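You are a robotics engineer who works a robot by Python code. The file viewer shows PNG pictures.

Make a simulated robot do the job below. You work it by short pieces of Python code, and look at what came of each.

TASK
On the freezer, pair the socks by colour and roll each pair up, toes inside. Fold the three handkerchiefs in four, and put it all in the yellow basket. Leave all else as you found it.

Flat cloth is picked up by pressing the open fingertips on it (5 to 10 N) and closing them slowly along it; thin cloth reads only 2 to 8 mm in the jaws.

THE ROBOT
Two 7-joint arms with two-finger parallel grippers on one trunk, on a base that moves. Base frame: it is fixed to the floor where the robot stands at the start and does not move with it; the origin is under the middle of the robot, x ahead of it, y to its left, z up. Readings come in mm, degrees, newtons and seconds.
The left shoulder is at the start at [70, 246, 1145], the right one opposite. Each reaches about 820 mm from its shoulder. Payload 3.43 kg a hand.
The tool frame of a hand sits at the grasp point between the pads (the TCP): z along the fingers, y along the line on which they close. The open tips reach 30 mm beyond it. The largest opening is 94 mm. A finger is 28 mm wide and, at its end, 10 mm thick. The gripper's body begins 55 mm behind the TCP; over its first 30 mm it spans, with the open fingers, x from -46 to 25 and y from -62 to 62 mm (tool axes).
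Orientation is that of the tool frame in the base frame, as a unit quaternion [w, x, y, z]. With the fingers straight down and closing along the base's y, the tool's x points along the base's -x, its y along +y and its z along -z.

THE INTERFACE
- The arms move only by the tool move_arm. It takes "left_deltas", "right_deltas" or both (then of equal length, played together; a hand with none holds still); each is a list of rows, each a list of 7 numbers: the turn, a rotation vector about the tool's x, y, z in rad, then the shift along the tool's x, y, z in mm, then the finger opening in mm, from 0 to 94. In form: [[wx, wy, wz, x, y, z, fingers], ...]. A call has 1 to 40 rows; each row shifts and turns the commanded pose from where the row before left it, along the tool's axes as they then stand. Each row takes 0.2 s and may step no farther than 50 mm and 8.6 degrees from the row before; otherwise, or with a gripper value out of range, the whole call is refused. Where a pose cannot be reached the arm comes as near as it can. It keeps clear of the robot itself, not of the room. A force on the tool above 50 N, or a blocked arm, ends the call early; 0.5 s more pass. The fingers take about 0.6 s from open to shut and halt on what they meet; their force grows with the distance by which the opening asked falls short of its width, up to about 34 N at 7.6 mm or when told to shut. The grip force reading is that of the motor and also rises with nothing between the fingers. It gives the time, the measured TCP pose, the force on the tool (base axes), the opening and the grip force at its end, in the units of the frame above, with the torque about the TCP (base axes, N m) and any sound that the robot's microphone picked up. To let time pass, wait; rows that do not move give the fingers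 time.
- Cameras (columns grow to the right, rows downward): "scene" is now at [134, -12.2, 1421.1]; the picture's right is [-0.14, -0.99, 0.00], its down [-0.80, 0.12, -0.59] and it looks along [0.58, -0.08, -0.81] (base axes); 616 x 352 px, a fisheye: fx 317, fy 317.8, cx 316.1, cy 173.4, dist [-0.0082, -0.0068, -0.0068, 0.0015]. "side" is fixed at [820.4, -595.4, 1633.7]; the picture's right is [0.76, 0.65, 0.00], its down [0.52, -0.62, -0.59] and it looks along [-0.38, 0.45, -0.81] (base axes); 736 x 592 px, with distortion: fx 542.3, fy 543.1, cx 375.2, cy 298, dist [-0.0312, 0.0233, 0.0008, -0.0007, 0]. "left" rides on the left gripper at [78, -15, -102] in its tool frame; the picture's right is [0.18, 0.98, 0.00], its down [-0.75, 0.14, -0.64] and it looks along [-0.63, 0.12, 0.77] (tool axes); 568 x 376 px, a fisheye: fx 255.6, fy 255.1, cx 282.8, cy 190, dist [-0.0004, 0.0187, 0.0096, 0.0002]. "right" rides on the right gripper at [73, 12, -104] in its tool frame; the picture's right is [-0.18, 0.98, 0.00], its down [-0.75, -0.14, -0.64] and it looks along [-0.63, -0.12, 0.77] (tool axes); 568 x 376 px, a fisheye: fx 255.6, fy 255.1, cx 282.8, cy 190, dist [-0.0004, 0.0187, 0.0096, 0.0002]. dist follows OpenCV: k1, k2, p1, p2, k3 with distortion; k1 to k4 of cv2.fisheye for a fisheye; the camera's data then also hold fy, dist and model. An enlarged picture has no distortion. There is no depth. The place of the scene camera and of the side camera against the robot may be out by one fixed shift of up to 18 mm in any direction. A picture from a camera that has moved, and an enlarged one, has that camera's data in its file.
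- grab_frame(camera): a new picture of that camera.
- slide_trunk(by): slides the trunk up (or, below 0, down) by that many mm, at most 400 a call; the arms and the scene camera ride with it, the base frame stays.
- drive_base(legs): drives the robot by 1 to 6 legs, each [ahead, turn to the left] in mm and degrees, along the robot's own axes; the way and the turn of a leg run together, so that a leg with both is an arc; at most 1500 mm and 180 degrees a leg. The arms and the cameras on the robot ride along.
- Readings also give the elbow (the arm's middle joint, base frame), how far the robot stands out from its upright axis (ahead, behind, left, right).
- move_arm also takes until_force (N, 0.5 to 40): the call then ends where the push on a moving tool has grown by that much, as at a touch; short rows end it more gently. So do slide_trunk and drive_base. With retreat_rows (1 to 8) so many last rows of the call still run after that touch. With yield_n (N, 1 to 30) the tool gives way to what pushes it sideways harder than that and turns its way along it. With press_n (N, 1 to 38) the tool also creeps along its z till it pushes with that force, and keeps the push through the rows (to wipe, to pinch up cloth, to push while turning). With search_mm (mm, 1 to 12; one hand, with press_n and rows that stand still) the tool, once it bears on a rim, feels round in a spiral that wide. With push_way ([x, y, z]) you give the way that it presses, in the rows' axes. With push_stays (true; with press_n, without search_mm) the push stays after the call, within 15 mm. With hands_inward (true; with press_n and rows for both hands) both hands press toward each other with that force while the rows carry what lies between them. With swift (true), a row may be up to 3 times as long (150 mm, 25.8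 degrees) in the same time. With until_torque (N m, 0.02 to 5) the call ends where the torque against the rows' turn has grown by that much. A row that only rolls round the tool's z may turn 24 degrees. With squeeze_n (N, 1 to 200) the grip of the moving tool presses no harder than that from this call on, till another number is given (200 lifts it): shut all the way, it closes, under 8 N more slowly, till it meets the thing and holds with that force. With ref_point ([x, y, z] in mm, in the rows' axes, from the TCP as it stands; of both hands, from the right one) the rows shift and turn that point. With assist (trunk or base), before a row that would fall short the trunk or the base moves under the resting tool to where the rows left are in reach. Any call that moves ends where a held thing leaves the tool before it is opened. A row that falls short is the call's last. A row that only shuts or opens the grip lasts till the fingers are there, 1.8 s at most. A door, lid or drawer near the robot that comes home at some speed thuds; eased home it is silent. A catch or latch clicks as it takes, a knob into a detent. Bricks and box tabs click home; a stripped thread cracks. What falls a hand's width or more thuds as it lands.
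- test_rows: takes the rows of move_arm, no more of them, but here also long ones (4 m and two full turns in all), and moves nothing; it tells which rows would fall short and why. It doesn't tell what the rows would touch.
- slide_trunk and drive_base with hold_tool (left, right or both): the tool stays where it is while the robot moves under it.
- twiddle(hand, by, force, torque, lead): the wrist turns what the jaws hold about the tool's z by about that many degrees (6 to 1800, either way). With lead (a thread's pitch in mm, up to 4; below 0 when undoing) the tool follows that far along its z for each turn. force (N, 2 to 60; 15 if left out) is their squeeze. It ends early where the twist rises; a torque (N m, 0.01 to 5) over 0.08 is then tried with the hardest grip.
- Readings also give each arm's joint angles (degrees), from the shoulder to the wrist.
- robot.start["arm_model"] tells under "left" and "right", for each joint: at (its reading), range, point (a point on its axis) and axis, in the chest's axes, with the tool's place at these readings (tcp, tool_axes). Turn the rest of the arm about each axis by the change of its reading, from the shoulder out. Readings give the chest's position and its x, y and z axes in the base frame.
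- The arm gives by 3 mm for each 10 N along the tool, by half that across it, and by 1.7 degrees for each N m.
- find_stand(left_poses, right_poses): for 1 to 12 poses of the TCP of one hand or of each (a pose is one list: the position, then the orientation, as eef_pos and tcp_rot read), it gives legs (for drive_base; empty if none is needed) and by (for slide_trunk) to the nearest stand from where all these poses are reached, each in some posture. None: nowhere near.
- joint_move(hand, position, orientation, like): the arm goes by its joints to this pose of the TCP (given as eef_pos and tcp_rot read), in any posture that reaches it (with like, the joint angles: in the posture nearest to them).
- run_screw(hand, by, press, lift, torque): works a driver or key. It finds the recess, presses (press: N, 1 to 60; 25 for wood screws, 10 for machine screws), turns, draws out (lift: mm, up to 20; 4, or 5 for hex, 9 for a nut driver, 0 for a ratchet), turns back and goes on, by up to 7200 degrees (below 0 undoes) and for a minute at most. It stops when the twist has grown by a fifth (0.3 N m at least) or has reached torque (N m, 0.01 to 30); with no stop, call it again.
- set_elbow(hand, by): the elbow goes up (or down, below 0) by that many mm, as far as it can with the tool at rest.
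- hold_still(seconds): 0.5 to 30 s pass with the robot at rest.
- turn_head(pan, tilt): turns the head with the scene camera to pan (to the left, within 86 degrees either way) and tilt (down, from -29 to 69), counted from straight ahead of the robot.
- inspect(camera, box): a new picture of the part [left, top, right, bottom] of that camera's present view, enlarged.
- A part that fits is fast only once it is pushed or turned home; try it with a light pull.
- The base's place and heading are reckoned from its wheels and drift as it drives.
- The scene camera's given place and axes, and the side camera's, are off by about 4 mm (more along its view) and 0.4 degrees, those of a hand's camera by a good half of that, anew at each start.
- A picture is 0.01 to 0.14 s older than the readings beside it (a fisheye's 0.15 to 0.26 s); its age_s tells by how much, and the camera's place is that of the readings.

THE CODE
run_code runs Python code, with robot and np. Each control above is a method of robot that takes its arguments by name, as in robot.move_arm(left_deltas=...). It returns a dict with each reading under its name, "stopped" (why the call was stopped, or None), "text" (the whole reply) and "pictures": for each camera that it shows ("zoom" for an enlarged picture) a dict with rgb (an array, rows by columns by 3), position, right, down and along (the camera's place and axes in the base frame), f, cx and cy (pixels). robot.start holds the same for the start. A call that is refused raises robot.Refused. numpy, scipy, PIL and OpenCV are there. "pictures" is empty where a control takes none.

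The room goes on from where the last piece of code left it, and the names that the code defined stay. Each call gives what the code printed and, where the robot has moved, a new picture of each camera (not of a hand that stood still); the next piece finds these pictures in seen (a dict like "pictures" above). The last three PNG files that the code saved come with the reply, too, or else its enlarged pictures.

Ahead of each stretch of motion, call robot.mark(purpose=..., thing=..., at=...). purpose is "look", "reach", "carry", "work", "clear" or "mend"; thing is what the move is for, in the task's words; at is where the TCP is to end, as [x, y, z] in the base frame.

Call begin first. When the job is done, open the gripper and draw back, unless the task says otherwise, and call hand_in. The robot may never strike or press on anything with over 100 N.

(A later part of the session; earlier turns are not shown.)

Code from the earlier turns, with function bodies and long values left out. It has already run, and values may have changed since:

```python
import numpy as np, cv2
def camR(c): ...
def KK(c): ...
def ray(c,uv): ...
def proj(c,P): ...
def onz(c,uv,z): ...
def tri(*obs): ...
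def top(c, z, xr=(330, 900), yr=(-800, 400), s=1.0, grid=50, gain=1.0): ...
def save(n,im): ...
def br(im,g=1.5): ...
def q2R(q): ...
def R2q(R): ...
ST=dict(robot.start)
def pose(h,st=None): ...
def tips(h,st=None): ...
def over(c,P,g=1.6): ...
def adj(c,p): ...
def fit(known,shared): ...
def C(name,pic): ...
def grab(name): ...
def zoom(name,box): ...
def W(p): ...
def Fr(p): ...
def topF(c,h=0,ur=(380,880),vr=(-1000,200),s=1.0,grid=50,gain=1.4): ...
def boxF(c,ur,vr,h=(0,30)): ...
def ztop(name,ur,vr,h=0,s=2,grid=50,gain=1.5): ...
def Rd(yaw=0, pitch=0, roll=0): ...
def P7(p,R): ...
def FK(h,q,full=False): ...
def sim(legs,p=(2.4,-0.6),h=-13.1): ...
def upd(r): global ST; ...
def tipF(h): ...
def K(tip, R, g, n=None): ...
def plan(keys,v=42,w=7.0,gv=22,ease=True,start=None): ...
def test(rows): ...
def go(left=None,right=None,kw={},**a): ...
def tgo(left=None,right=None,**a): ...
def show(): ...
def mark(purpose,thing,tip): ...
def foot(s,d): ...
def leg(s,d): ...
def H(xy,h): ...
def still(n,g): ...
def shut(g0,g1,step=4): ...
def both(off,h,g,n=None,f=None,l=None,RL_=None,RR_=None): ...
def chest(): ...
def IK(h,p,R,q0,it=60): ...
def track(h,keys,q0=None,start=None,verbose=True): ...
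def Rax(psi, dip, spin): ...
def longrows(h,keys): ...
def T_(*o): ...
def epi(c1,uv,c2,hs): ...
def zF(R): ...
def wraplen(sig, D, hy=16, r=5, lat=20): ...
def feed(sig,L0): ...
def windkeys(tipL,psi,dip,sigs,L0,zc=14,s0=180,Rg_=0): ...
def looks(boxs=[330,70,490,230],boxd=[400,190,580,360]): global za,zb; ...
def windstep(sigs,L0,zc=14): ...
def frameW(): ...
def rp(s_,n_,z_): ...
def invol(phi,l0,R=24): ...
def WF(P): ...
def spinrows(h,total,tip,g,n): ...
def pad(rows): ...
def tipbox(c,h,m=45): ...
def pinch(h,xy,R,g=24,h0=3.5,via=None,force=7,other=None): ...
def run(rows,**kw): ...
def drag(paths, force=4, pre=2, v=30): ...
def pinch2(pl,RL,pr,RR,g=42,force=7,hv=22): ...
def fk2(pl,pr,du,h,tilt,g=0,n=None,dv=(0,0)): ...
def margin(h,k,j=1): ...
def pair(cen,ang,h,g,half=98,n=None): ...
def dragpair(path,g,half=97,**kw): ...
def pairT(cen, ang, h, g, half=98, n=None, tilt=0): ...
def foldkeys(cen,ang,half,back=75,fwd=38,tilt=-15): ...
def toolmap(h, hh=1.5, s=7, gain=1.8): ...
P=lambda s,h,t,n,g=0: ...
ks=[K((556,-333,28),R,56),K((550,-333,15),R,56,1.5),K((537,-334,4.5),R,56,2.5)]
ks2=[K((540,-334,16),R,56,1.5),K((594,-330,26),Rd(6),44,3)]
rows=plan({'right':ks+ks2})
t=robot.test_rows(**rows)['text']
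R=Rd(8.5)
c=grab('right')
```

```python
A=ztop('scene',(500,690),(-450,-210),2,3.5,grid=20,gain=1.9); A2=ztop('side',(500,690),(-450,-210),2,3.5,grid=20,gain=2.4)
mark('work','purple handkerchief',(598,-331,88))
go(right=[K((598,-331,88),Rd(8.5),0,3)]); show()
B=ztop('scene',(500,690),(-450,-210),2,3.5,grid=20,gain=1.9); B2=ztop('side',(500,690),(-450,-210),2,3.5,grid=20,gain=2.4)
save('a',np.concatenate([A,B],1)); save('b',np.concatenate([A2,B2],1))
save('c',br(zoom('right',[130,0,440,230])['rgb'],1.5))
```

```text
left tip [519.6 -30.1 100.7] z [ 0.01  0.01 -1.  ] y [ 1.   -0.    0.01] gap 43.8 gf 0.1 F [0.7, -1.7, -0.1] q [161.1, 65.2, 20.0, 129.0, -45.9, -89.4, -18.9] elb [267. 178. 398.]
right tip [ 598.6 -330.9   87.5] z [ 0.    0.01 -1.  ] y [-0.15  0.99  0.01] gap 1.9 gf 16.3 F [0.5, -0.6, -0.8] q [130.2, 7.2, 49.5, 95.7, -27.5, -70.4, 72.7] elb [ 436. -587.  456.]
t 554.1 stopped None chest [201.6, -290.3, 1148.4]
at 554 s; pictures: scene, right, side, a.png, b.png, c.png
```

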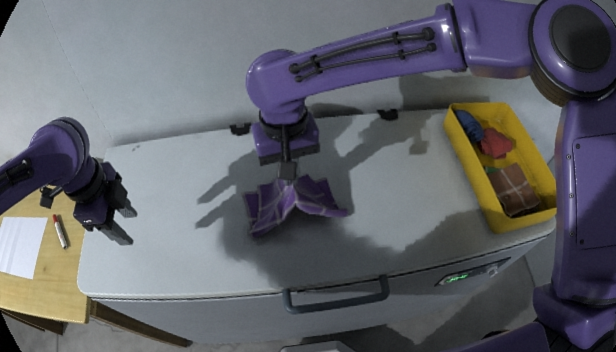

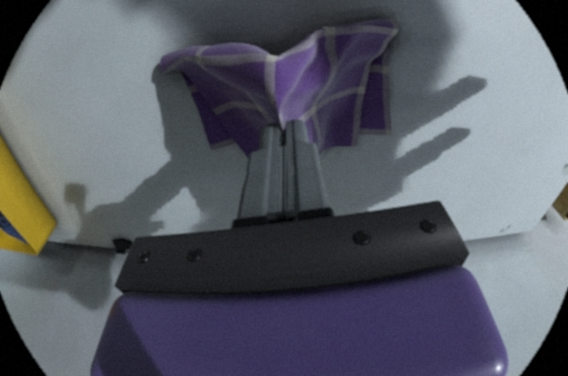

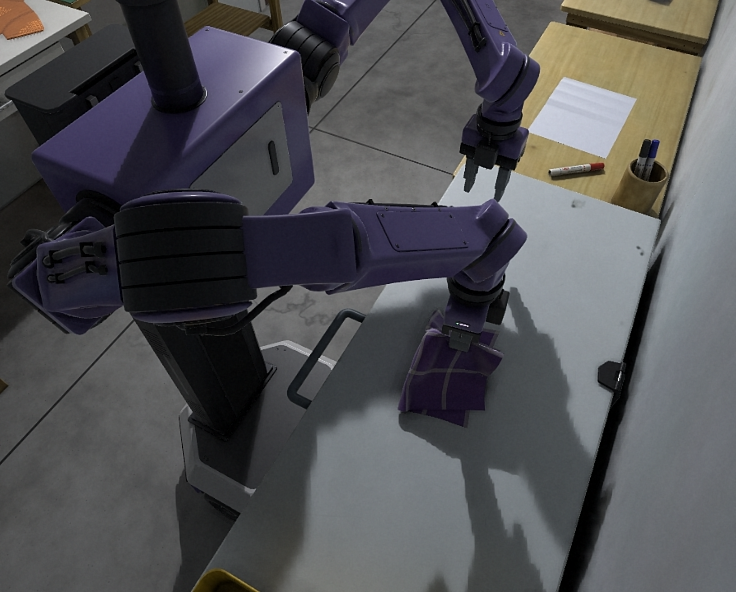

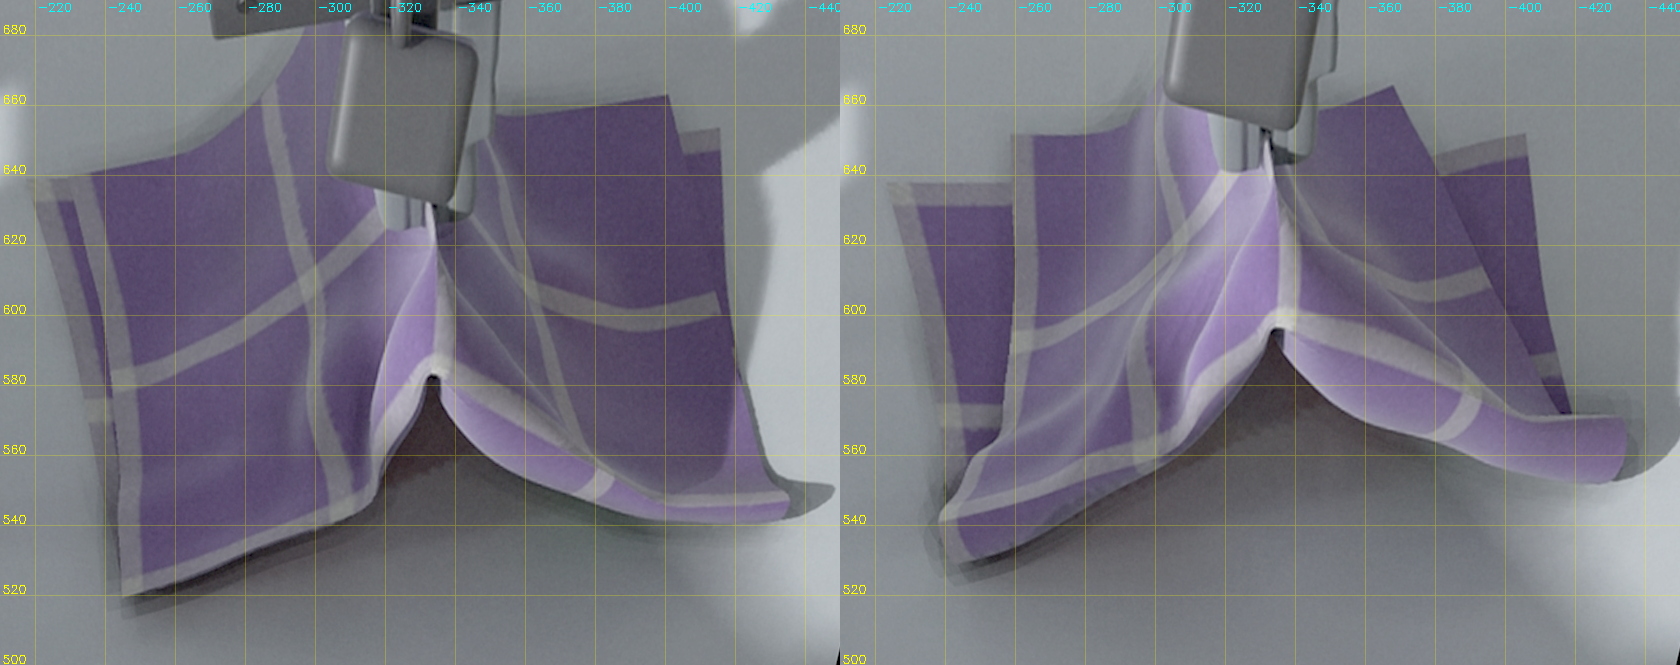

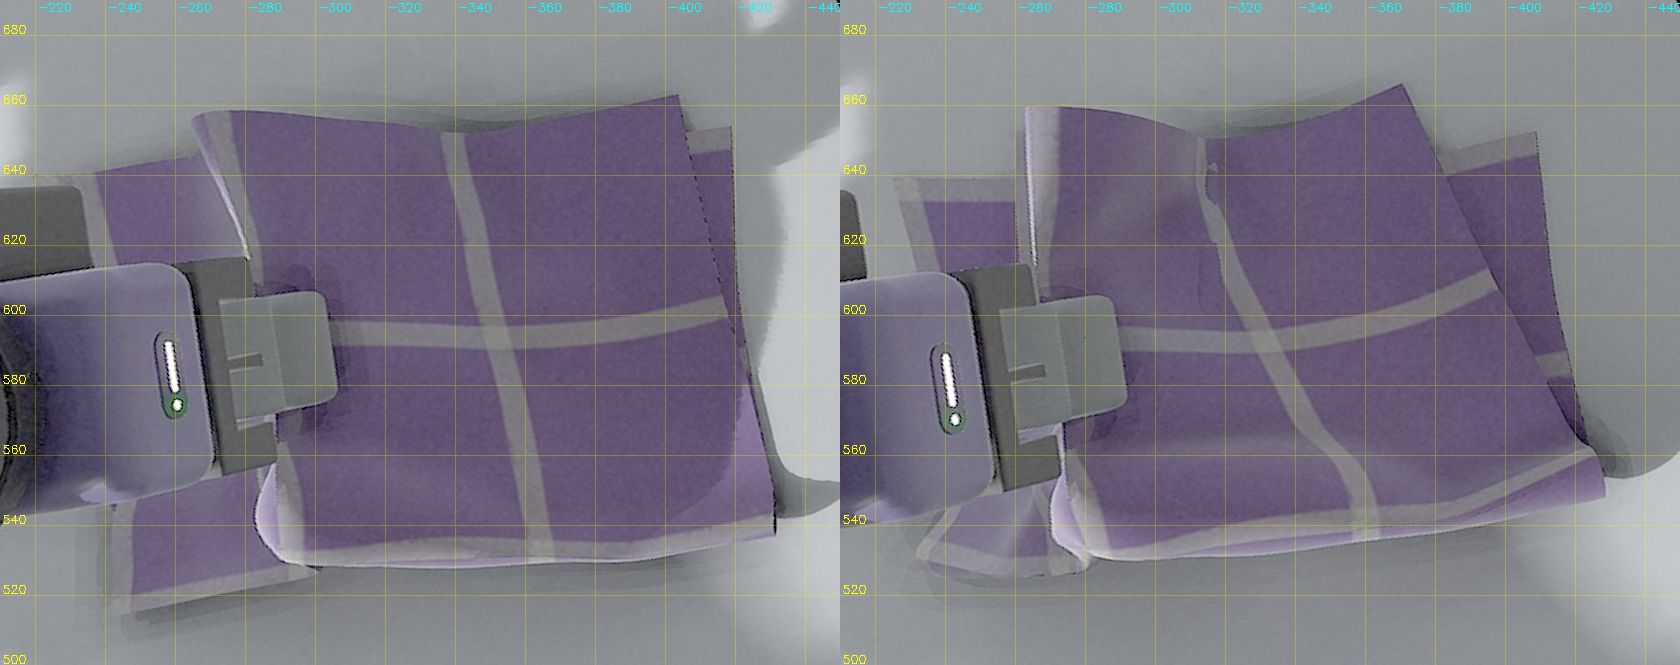

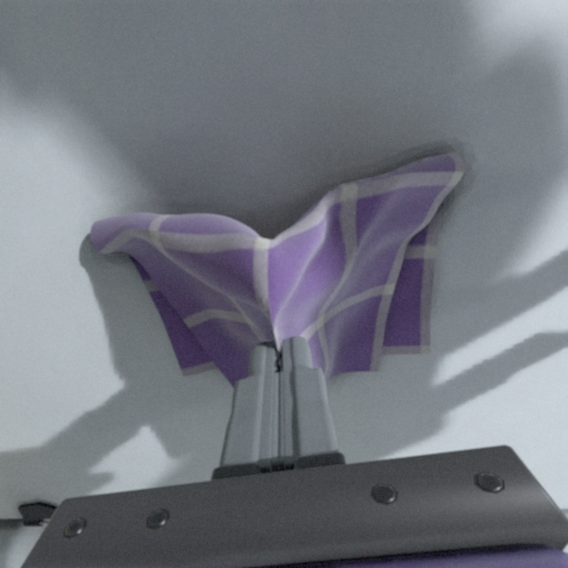

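```python
mark('mend','purple handkerchief',(598,-331,30))
go(right=[K((597,-331,32),Rd(8.5),0,6)]); show()
save('a',ztop('scene',(500,690),(-470,-190),2,3.5,grid=20,gain=1.9))
save('b',br(zoom('side',[380,290,530,450])['rgb'],1.9))
save('c',br(zoom('right',[100,0,470,250])['rgb'],1.5))
```

```text
left tip [519.6 -30.1 100.7] z [ 0.01  0.01 -1.  ] y [ 1.   -0.    0.01] gap 43.8 gf 0.1 F [1.0, -1.3, -0.5] q [161.1, 65.2, 20.0, 129.0, -46.0, -89.4, -18.9] elb [267. 178. 398.]
right tip [ 596.2 -331.2   32. ] z [-0.   -0.01 -1.  ] y [-0.15  0.99 -0.01] gap 1.9 gf 15.7 F [0.3, -1.1, -0.6] q [124.9, 4.5, 46.5, 95.6, -33.5, -63.7, 72.9] elb [ 452. -574.  433.]
t 556.4 stopped None chest [201.6, -290.3, 1148.4]
at 556 s; pictures: scene, right, side, a.png, b.png, c.png
```

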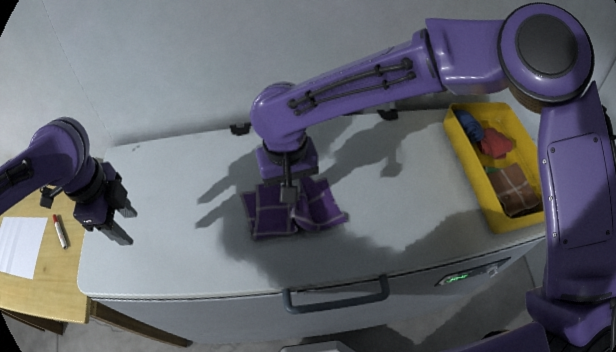

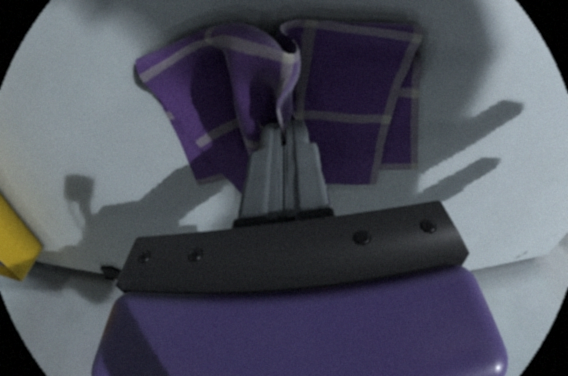

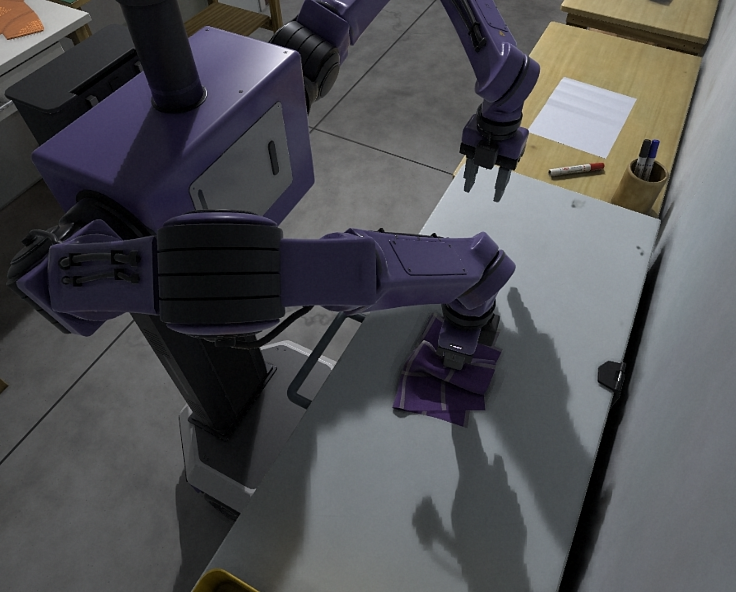

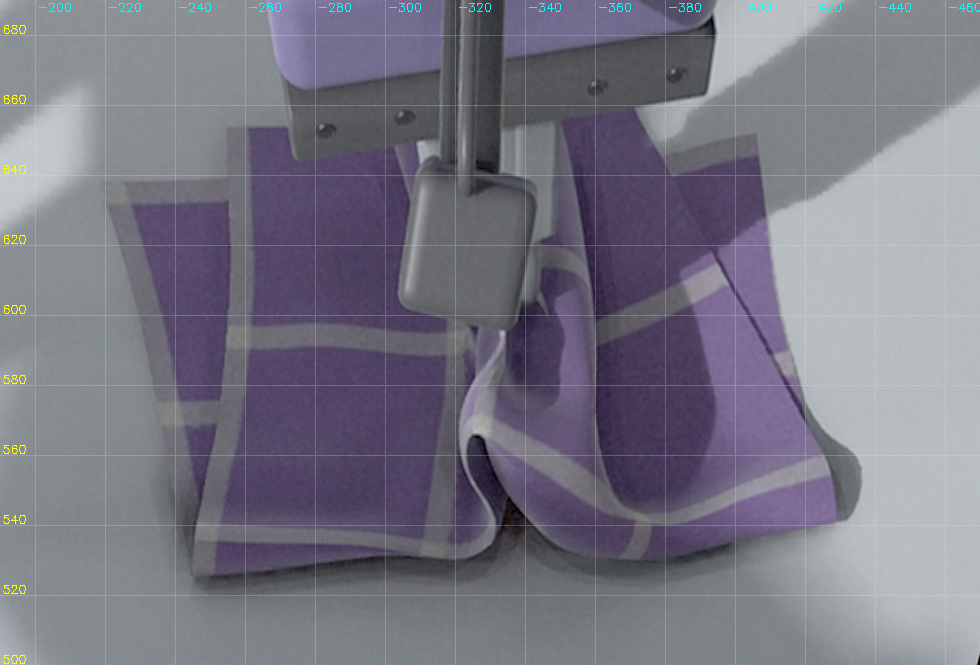

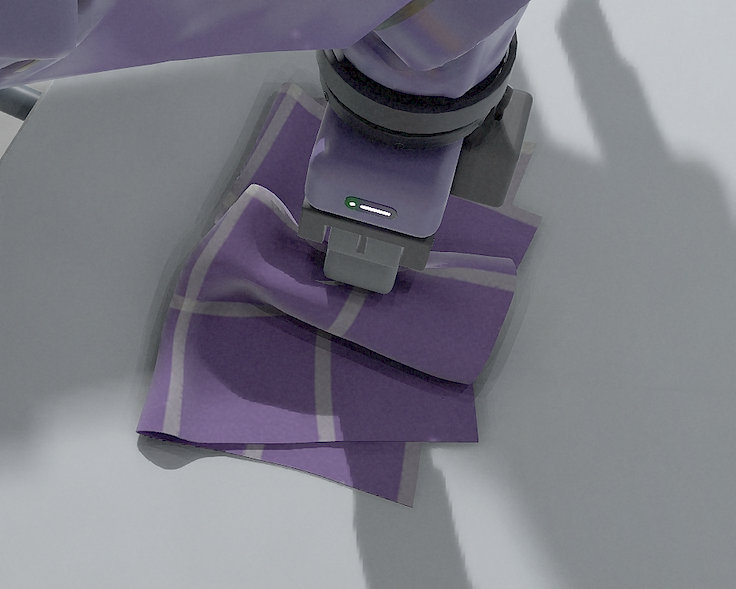

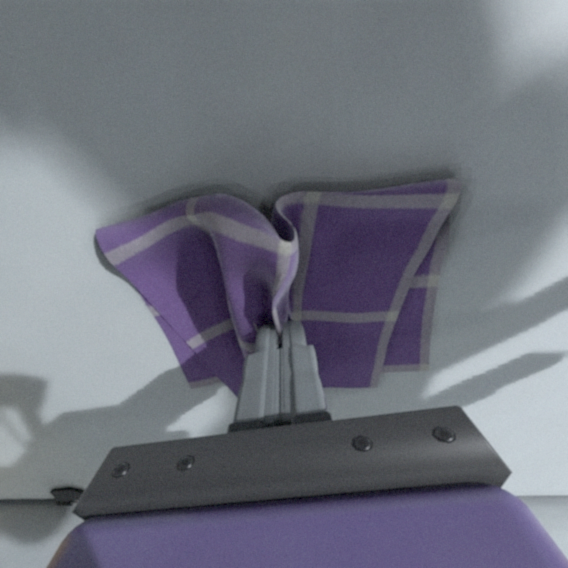

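```python
mark('mend','purple handkerchief',(600,-440,70))
Rr=[K((596,-331,34),Rd(8.5),30,2.5),K((597,-333,85),Rd(14),36,2.5),K((600,-445,75),Rd(95),90)]
L=[K((520,-30,100),Rd(-90),44,2.5),K((530,-55,95),Rd(-90),52,2.5),K((585,-215,60),Rd(-88),90)]
rows=plan({'left':L,'right':Rr}); t=robot.test_rows(**rows)['text']; print(t,len(rows['left_deltas']))
if 'every row' in t:
    run(rows); show()
    save('a',ztop('scene',(500,700),(-470,-190),2,3.5,grid=20,gain=1.9))
    c=grab('left'); save('b',br(c['rgb'],1.6))
    c=grab('right'); save('c',br(c['rgb'],1.8))
```

```text
every row is in reach 18
left tip [ 585.5 -215.3   60.1] z [-0.01 -0.   -1.  ] y [ 1.    0.03 -0.01] gap 89.8 gf 0.0 F [0.8, -1.3, -0.1] q [129.0, 27.0, 46.2, 109.7, -41.4, -70.5, -7.8] elb [420.  32. 436.]
right tip [ 600.6 -445.4   75.4] z [-0.  0. -1.] y [-1.   -0.09  0.  ] gap 90.0 gf 0.0 F [3.8, -0.8, 0.2] q [117.5, 35.8, 61.0, 107.3, -46.2, -86.3, -6.9] elb [ 432. -722.  386.]
t 560.7 stopped None chest [201.7, -290.6, 1148.1]
at 561 s; pictures: scene, right, left, side, a.png, b.png, c.png
```

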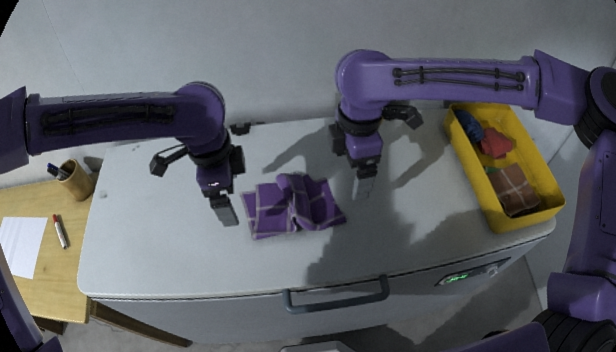

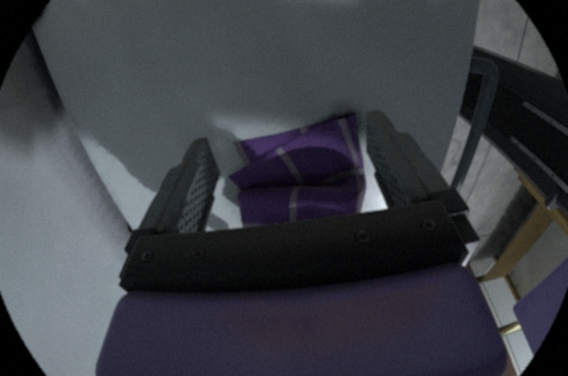

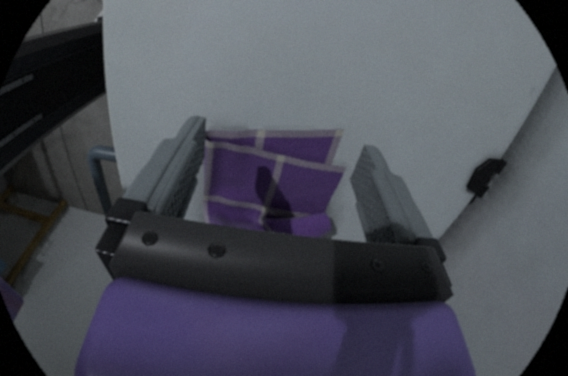

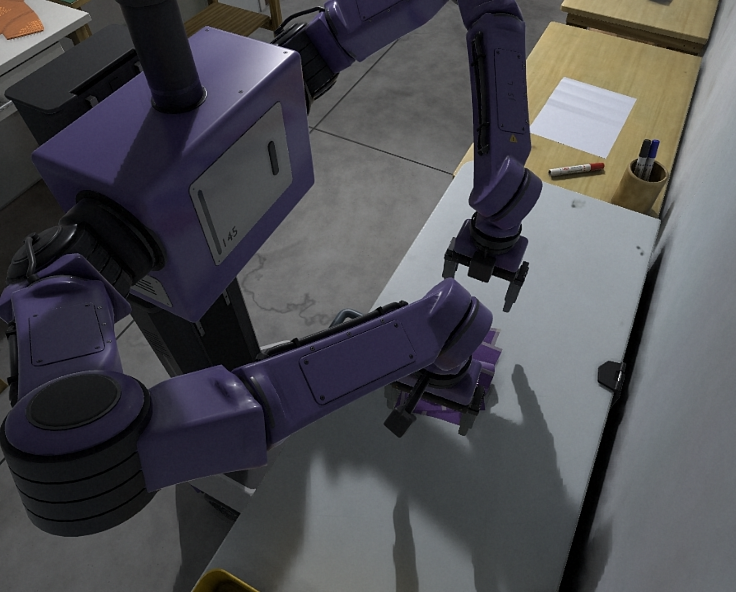

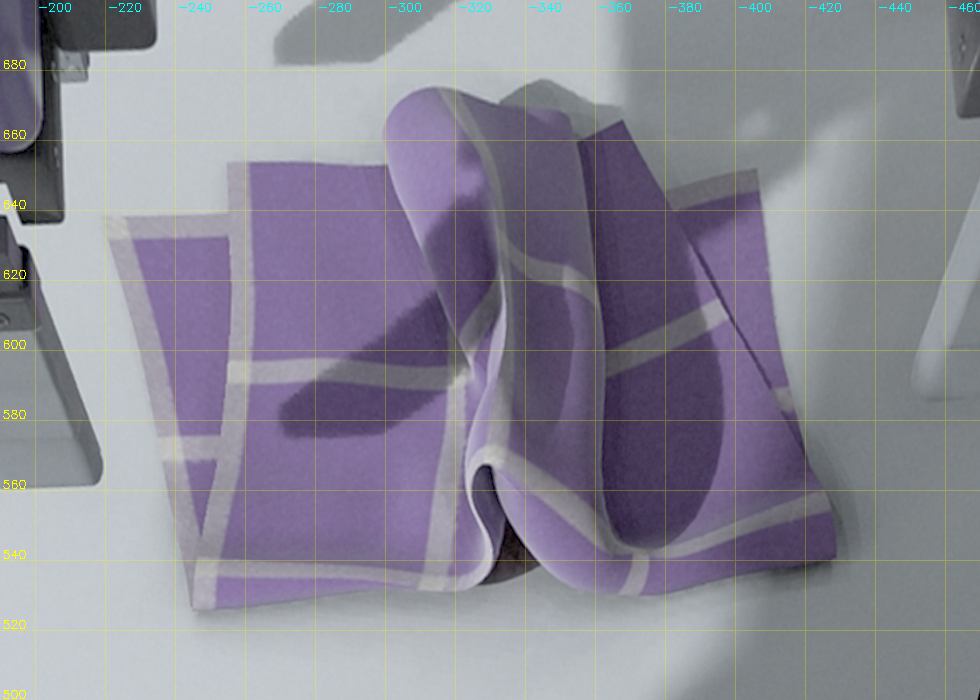

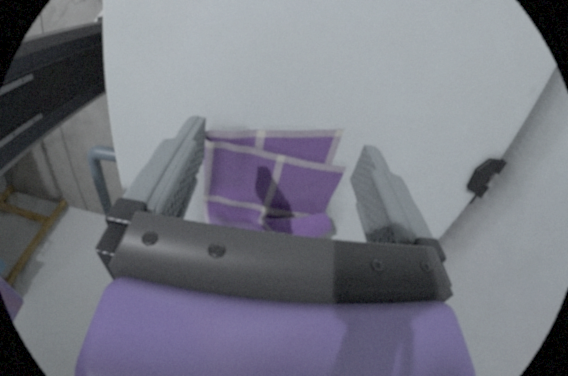

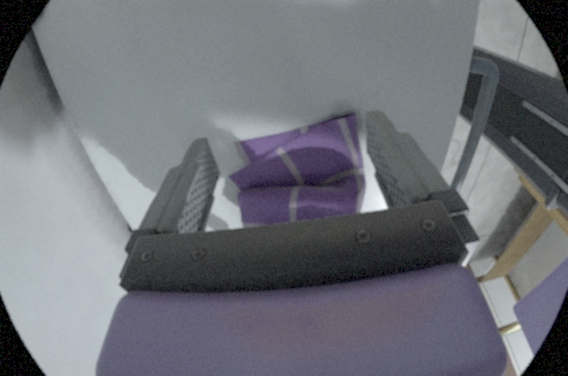

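```python
mark('mend','purple handkerchief',(588,-203,2))
L=[K((596,-266,24),Rd(-95),94),K((596.5,-269,4.5),Rd(-95.5),94,2)]
Rr=[K((602,-452,72),Rd(100),94),K((603,-455,70),Rd(102),94,2)]
rows=plan({'left':L,'right':Rr}); t=robot.test_rows(**rows)['text']; print(t)
if 'every row' in t:
    run(rows); show()
    drag({'left':[((588,-203),Rd(-80),94)]},force=8,pre=3,v=16); show()
    save('a',ztop('scene',(500,700),(-470,-160),2,3.2,grid=20,gain=1.9))
    c=grab('left'); save('b',br(c['rgb'],1.6))
    c=grab('right'); save('c',topF(c,2,(500,700),(-470,-260),3.2,grid=20,gain=2))
```

```text
every row is in reach
left tip [ 596.4 -268.6    4.9] z [-0.  0. -1.] y [ 1.   -0.09 -0.  ] gap 93.9 gf 0.2 F [1.1, -1.4, 0.0] q [118.5, 16.6, 48.6, 101.4, -46.7, -65.7, -10.8] elb [458. -20. 402.]
right tip [ 603.  -454.7   70.1] z [ 0. -0. -1.] y [-0.98 -0.21 -0.  ] gap 94.0 gf 0.1 F [4.9, -1.5, -0.3] q [116.2, 37.4, 61.4, 107.6, -47.8, -87.0, -13.8] elb [ 430. -728.  379.]
t 562.2 stopped None chest [201.6, -290.3, 1148.3]
left tip [ 588.4 -205.     1.7] z [-0. -0. -1.] y [ 0.99  0.16 -0.  ] gap 93.9 gf 0.0 F [1.2, -2.9, 9.2] q [124.5, 24.2, 40.3, 108.9, -48.5, -60.3, -3.0] elb [436.  20. 419.]
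right tip [ 602.2 -455.3   70.4] z [ 0.  0. -1.] y [-0.98 -0.21  0.  ] gap 94.0 gf 0.0 F [4.0, -2.1, -0.2] q [116.2, 37.4, 61.4, 107.6, -47.9, -86.9, -13.8] elb [ 430. -728.  379.]
t 564.5 stopped None chest [201.0, -291.4, 1148.4]
at 565 s; pictures: scene, right, left, side, a.png, b.png, c.png
```

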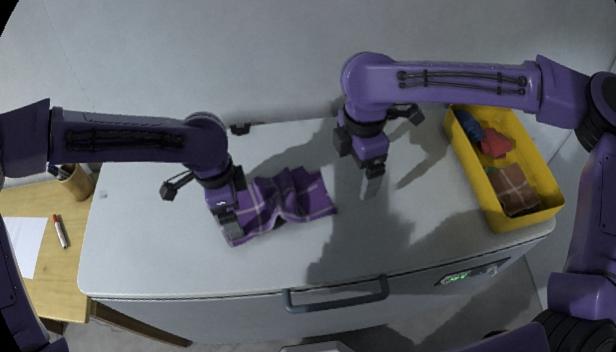

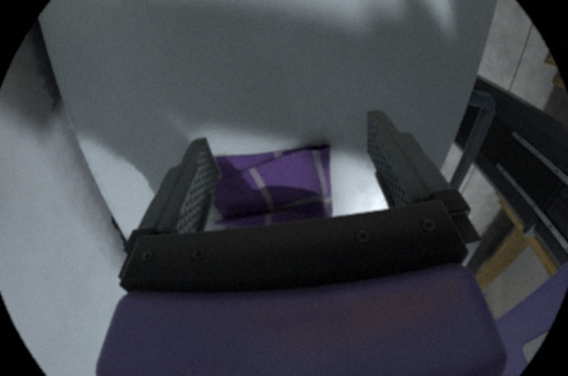

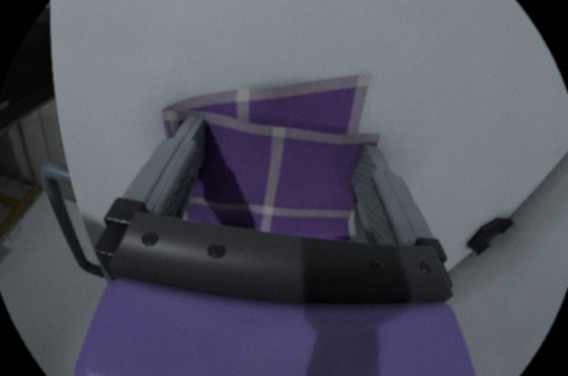

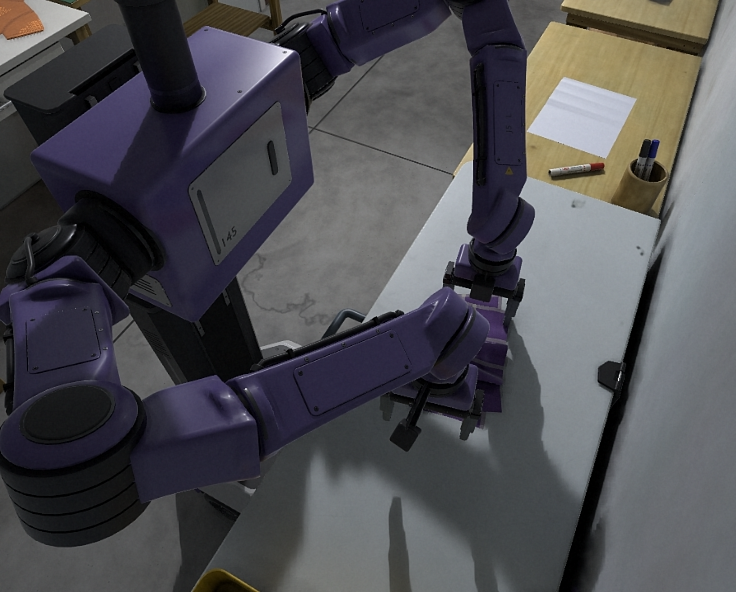

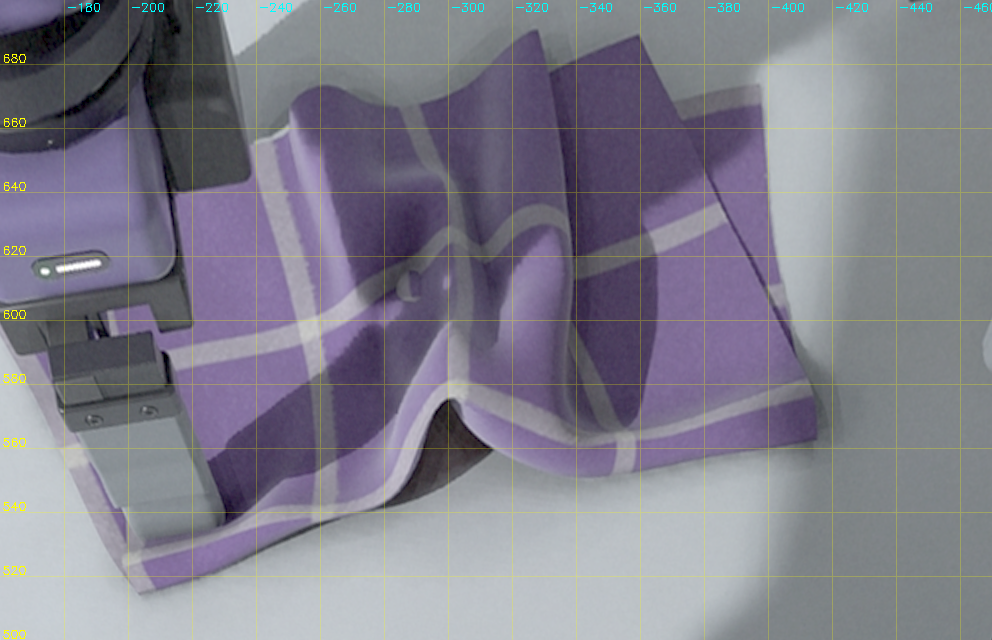

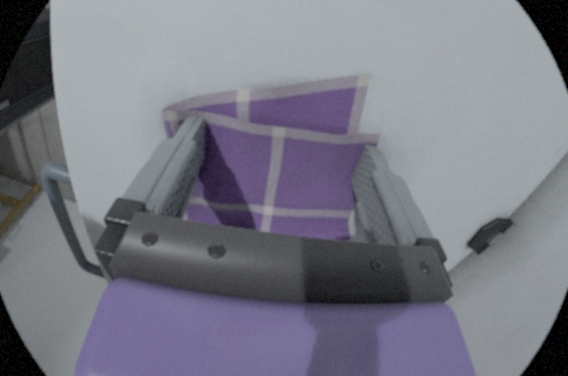

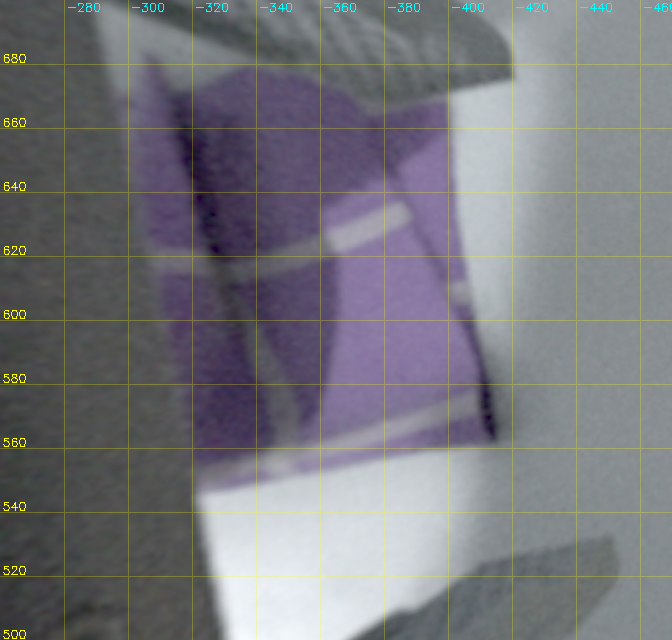

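```python
mark('mend','purple handkerchief',(626,-421,2))
Rr=[K((627,-380,26),Rd(113),94),K((628.5,-374,4.5),Rd(113.4),94,2)]
rows=plan({'right':Rr}); t=robot.test_rows(**rows)['text']; print(t)
if 'every row' in t:
    run(rows); show()
    pl=tipF('left')[:2]
    drag({'left':[(pl,Rd(-80.5),94)],'right':[((626.5,-422),Rd(100),94)]},force=8,pre=3,v=12); show()
    save('a',ztop('scene',(500,720),(-470,-160),2,3.2,grid=20,gain=1.9))
    c=grab('left'); save('b',br(c['rgb'],1.6))
    c=grab('right'); save('c',br(c['rgb'],1.8))
```

```text
every row is in reach
left tip [ 588.5 -204.3    1.7] z [-0. -0. -1.] y [ 0.99  0.16 -0.  ] gap 93.9 gf 0.0 F [0.9, -2.3, 8.7] q [124.5, 24.2, 40.3, 108.9, -48.4, -60.4, -2.9] elb [436.  20. 419.]
right tip [ 628.8 -373.7    4.4] z [ 0. -0. -1.] y [-0.92 -0.39 -0.  ] gap 94.0 gf 0.1 F [4.5, -2.3, 0.9] q [104.0, 20.7, 63.9, 92.6, -53.9, -81.6, -22.9] elb [ 478. -650.  338.]
t 566.1 stopped None chest [200.9, -291.0, 1148.0]
left tip [ 587.8 -203.6    1.5] z [-0. -0. -1.] y [ 0.99  0.17 -0.  ] gap 93.8 gf 0.0 F [2.3, -2.3, 8.5] q [124.5, 24.2, 40.2, 108.8, -48.2, -60.5, -3.1] elb [436.  20. 418.]
right tip [ 627.1 -420.1    2. ] z [-0.    0.01 -1.  ] y [-0.98 -0.18  0.  ] gap 93.9 gf 0.1 F [4.3, 0.5, 7.6] q [107.3, 27.6, 59.3, 97.5, -53.9, -78.3, -15.1] elb [ 464. -685.  349.]
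t 568.3 stopped None chest [200.3, -290.7, 1148.0]
at 568 s; pictures: scene, right, side, a.png, b.png, c.png
```

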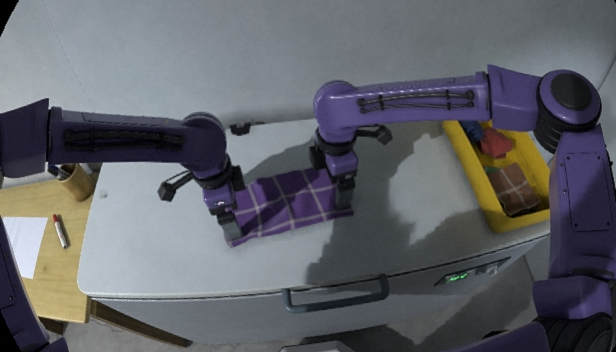

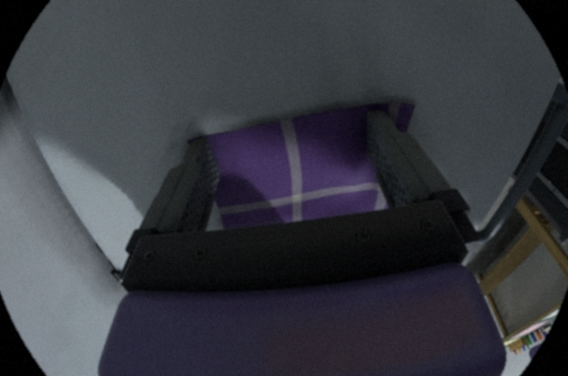

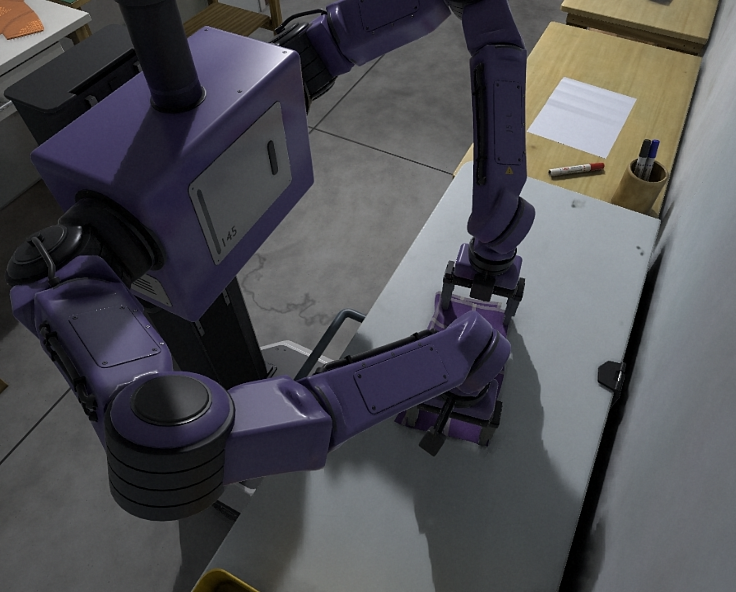

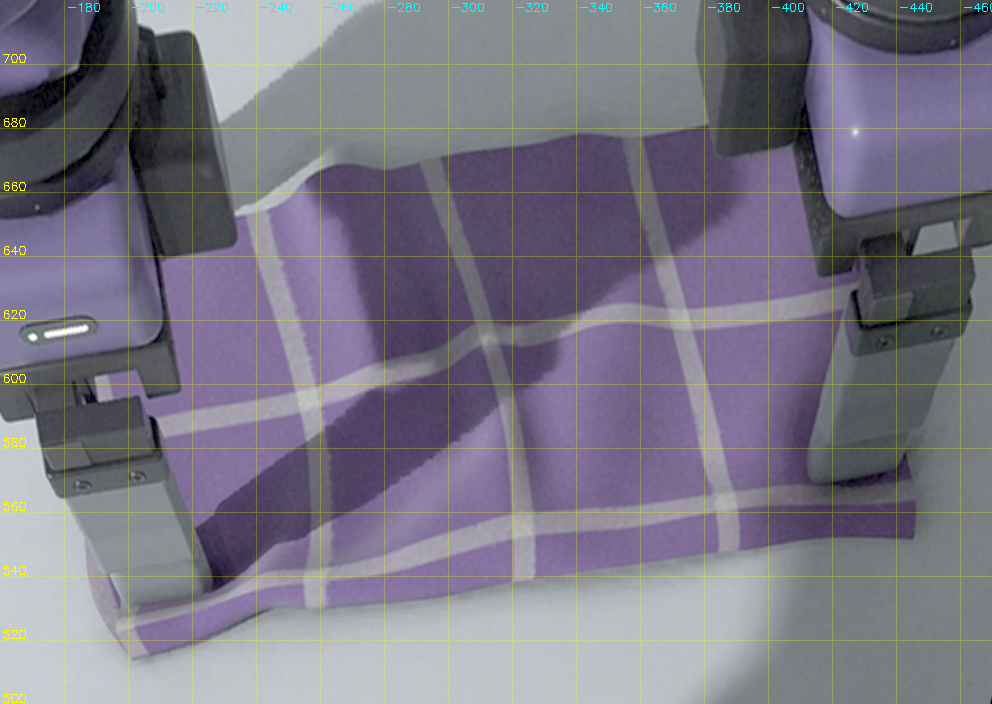

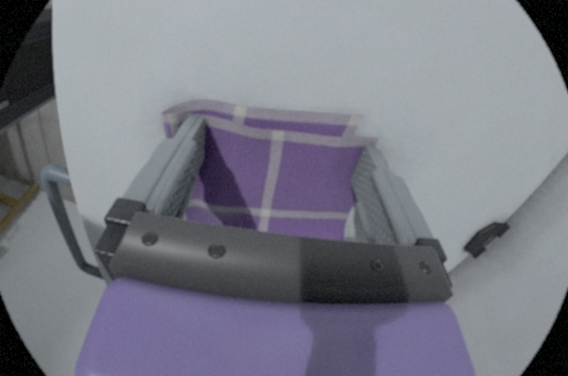

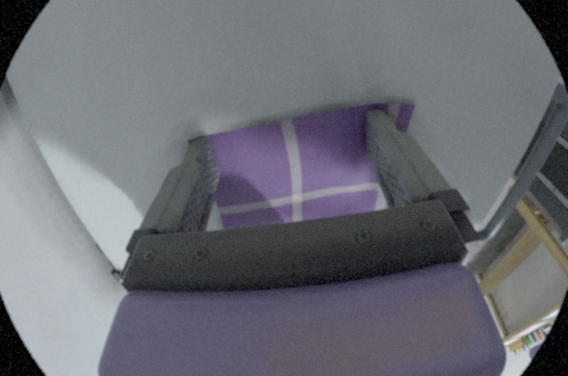

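```python
mark('mend','purple handkerchief',(587,-195,2))
pr=tipF('right')[:2]
drag({'left':[((586.5,-195),Rd(-77.5),94)],'right':[(pr,Rd(100),94)]},force=8,pre=1,v=6); show()
mark('clear','purple handkerchief',(612,-320,45))
L=[K((586,-193,22),Rd(-78),94,2),K((520,-30,100),Rd(-90),94)]
Rr=[K((627,-421,22),Rd(100),94,2),K((606,-318,42),Rd(13),44)]
rows=plan({'left':L,'right':Rr}); t=robot.test_rows(**rows)['text']; print(t)
if 'every row' in t:
    run(rows); show()
    save('a',ztop('scene',(500,720),(-470,-160),2,3.2,grid=20,gain=1.9))
    save('b',ztop('side',(500,720),(-470,-160),2,3.2,grid=20,gain=2.3))
    c=zoom('right',[90,10,490,270]); save('c',topF(c,2,(500,720),(-470,-160),3.2,grid=20,gain=1.9))
```

```text
left tip [ 586.3 -195.5    1.7] z [ 0.  0. -1.] y [0.98 0.22 0.  ] gap 93.9 gf 0.3 F [1.8, -4.1, 7.1] q [125.7, 24.9, 38.8, 109.9, -48.4, -59.6, -0.9] elb [433.  24. 422.]
right tip [ 627.  -421.3    2.1] z [ 0.   -0.01 -1.  ] y [-0.98 -0.17 -0.  ] gap 93.8 gf 0.1 F [5.3, 0.0, 7.8] q [107.7, 27.4, 59.0, 97.7, -54.2, -78.4, -14.4] elb [ 463. -684.  350.]
t 569.5 stopped None chest [200.4, -290.7, 1148.0]
every row is in reach
left tip [520.2 -28.   96.6] z [ 0.01  0.   -1.  ] y [1.   0.   0.01] gap 93.9 gf 0.1 F [0.7, -1.3, -0.1] q [160.0, 66.9, 20.8, 129.1, -47.2, -90.3, -18.2] elb [266. 181. 389.]
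right tip [ 606.4 -318.3   37.3] z [-0.01 -0.   -1.  ] y [-0.23  0.97 -0.  ] gap 43.9 gf 0.1 F [0.5, -1.0, -1.1] q [122.1, 4.0, 49.3, 91.2, -33.2, -67.9, 69.5] elb [ 458. -571.  421.]
t 573.6 stopped None chest [201.4, -289.7, 1148.1]
at 574 s; pictures: scene, right, left, side, a.png, b.png, c.png
```

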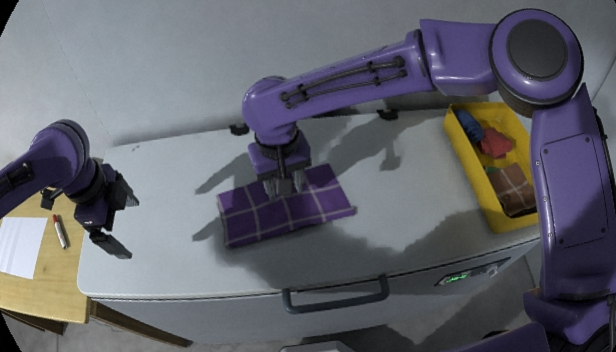

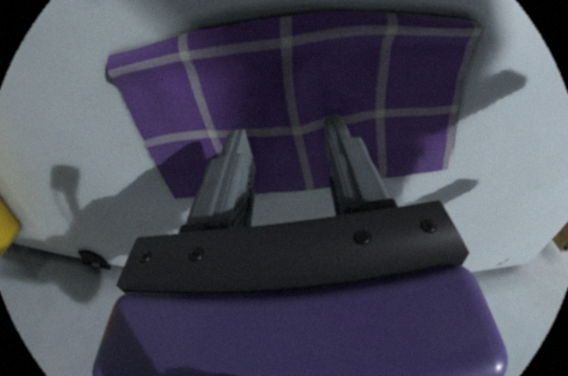

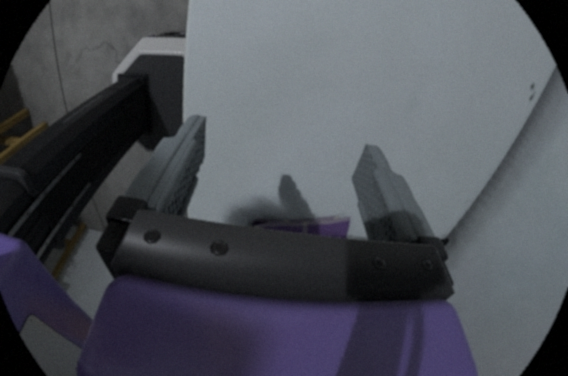

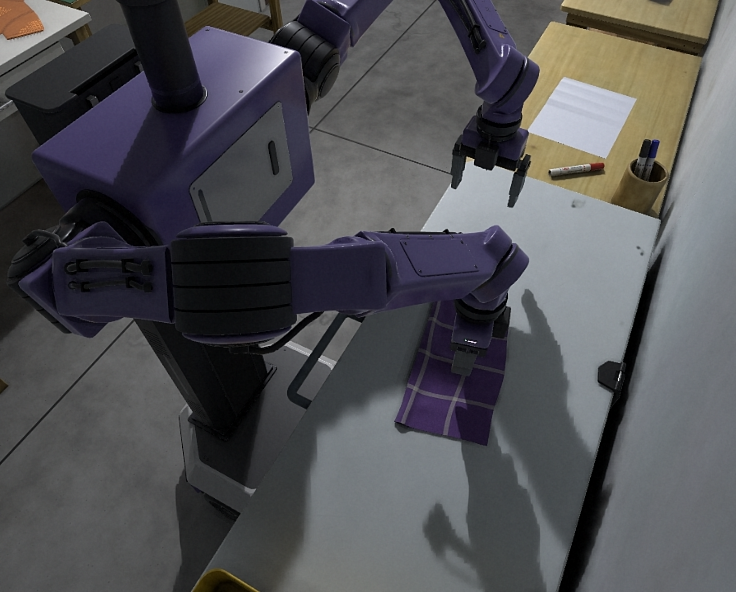

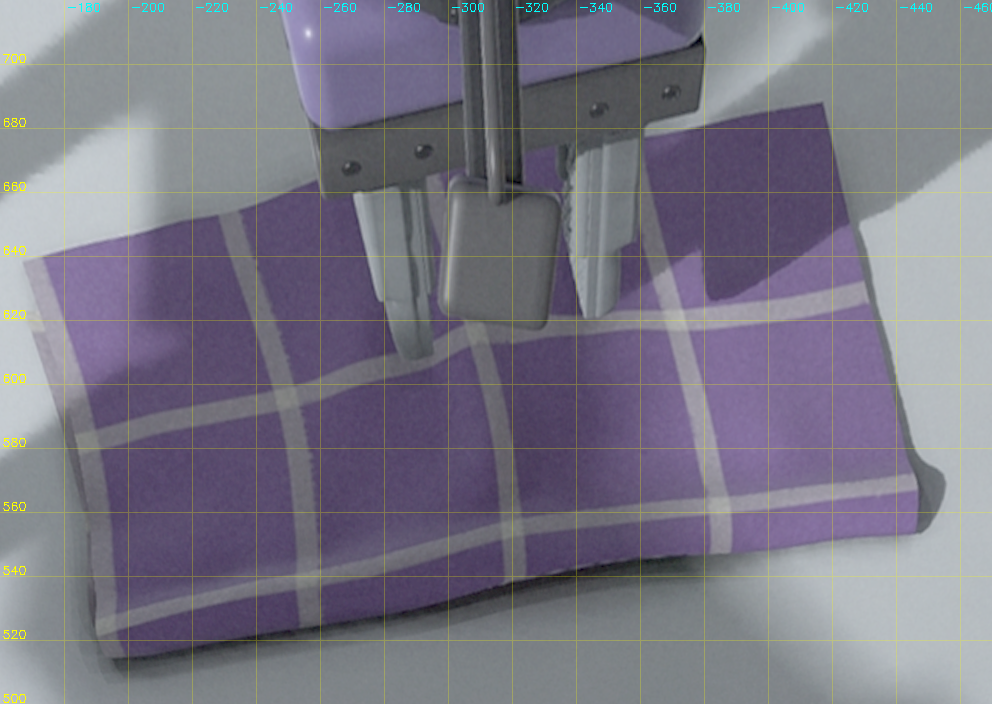

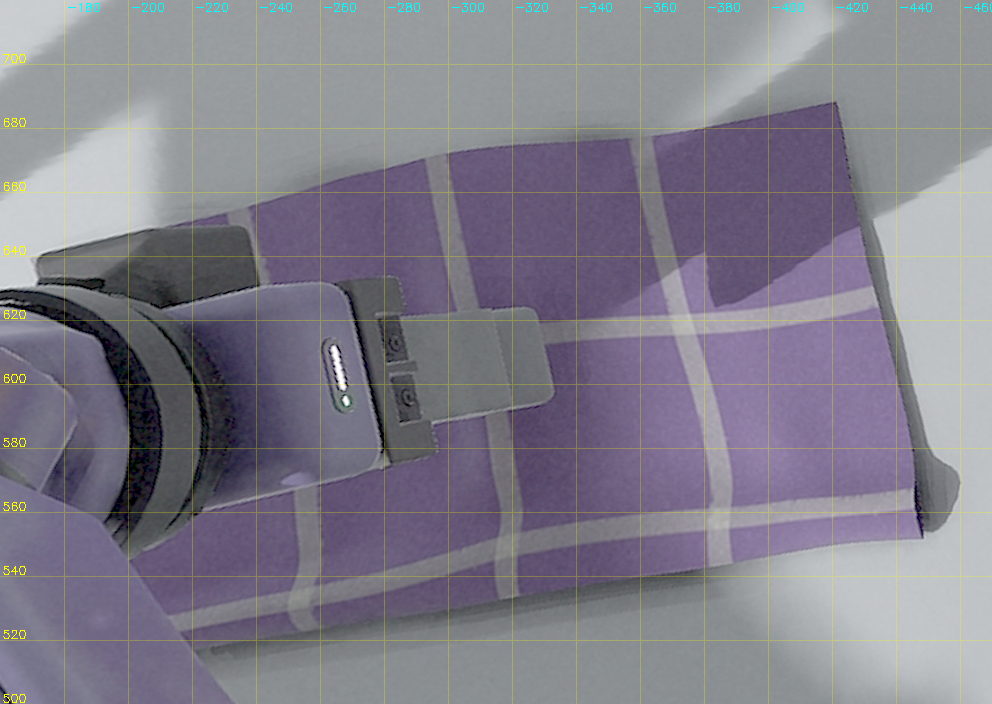

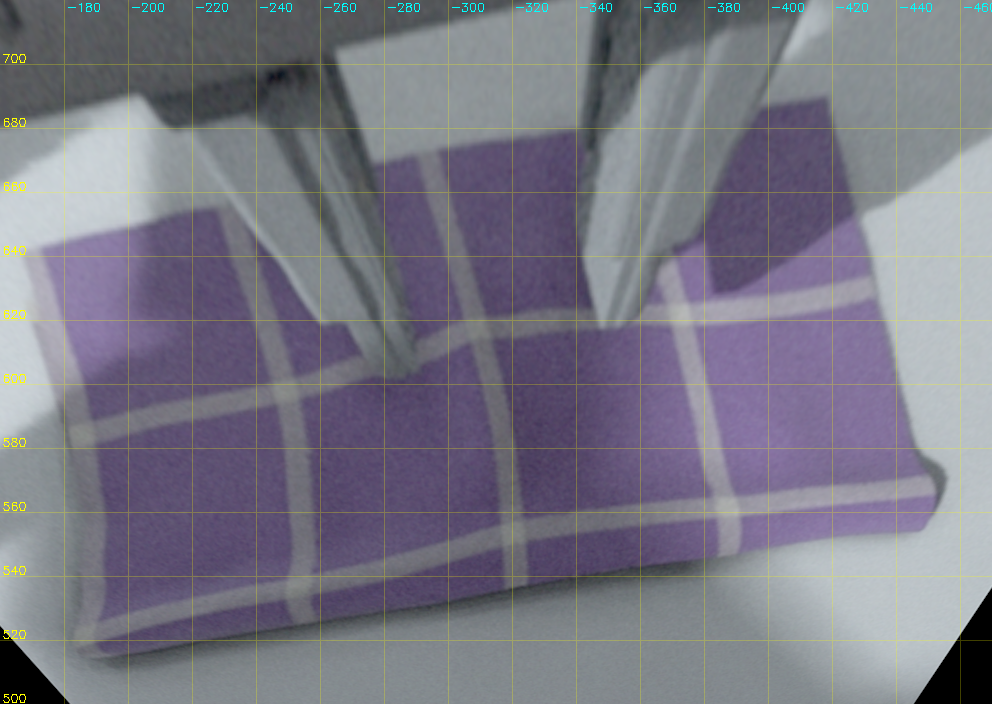

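```python
R=Rd(12)
mark('reach','purple handkerchief',(599,-311,2))
go(right=[K((599,-311.2,18),R,44,2),K((599,-311.2,6),R,44,2)]); show()
save('c',toolmap('right',3))
```

```text
left tip [520.3 -29.1  96.5] z [ 0.01  0.   -1.  ] y [1.   0.   0.01] gap 93.9 gf 0.0 F [1.2, -1.3, -0.3] q [159.9, 66.8, 20.9, 129.1, -47.3, -90.2, -18.1] elb [266. 181. 390.]
right tip [ 598.7 -311.1    6.1] z [ 0.  0. -1.] y [-0.21  0.98  0.  ] gap 43.9 gf 0.1 F [0.5, -0.4, -0.6] q [120.1, 1.3, 47.1, 91.8, -36.4, -62.3, 70.9] elb [ 463. -558.  411.]
t 575.1 stopped None chest [201.6, -290.3, 1148.2]
at 575 s; pictures: scene, right, side, c.png
```

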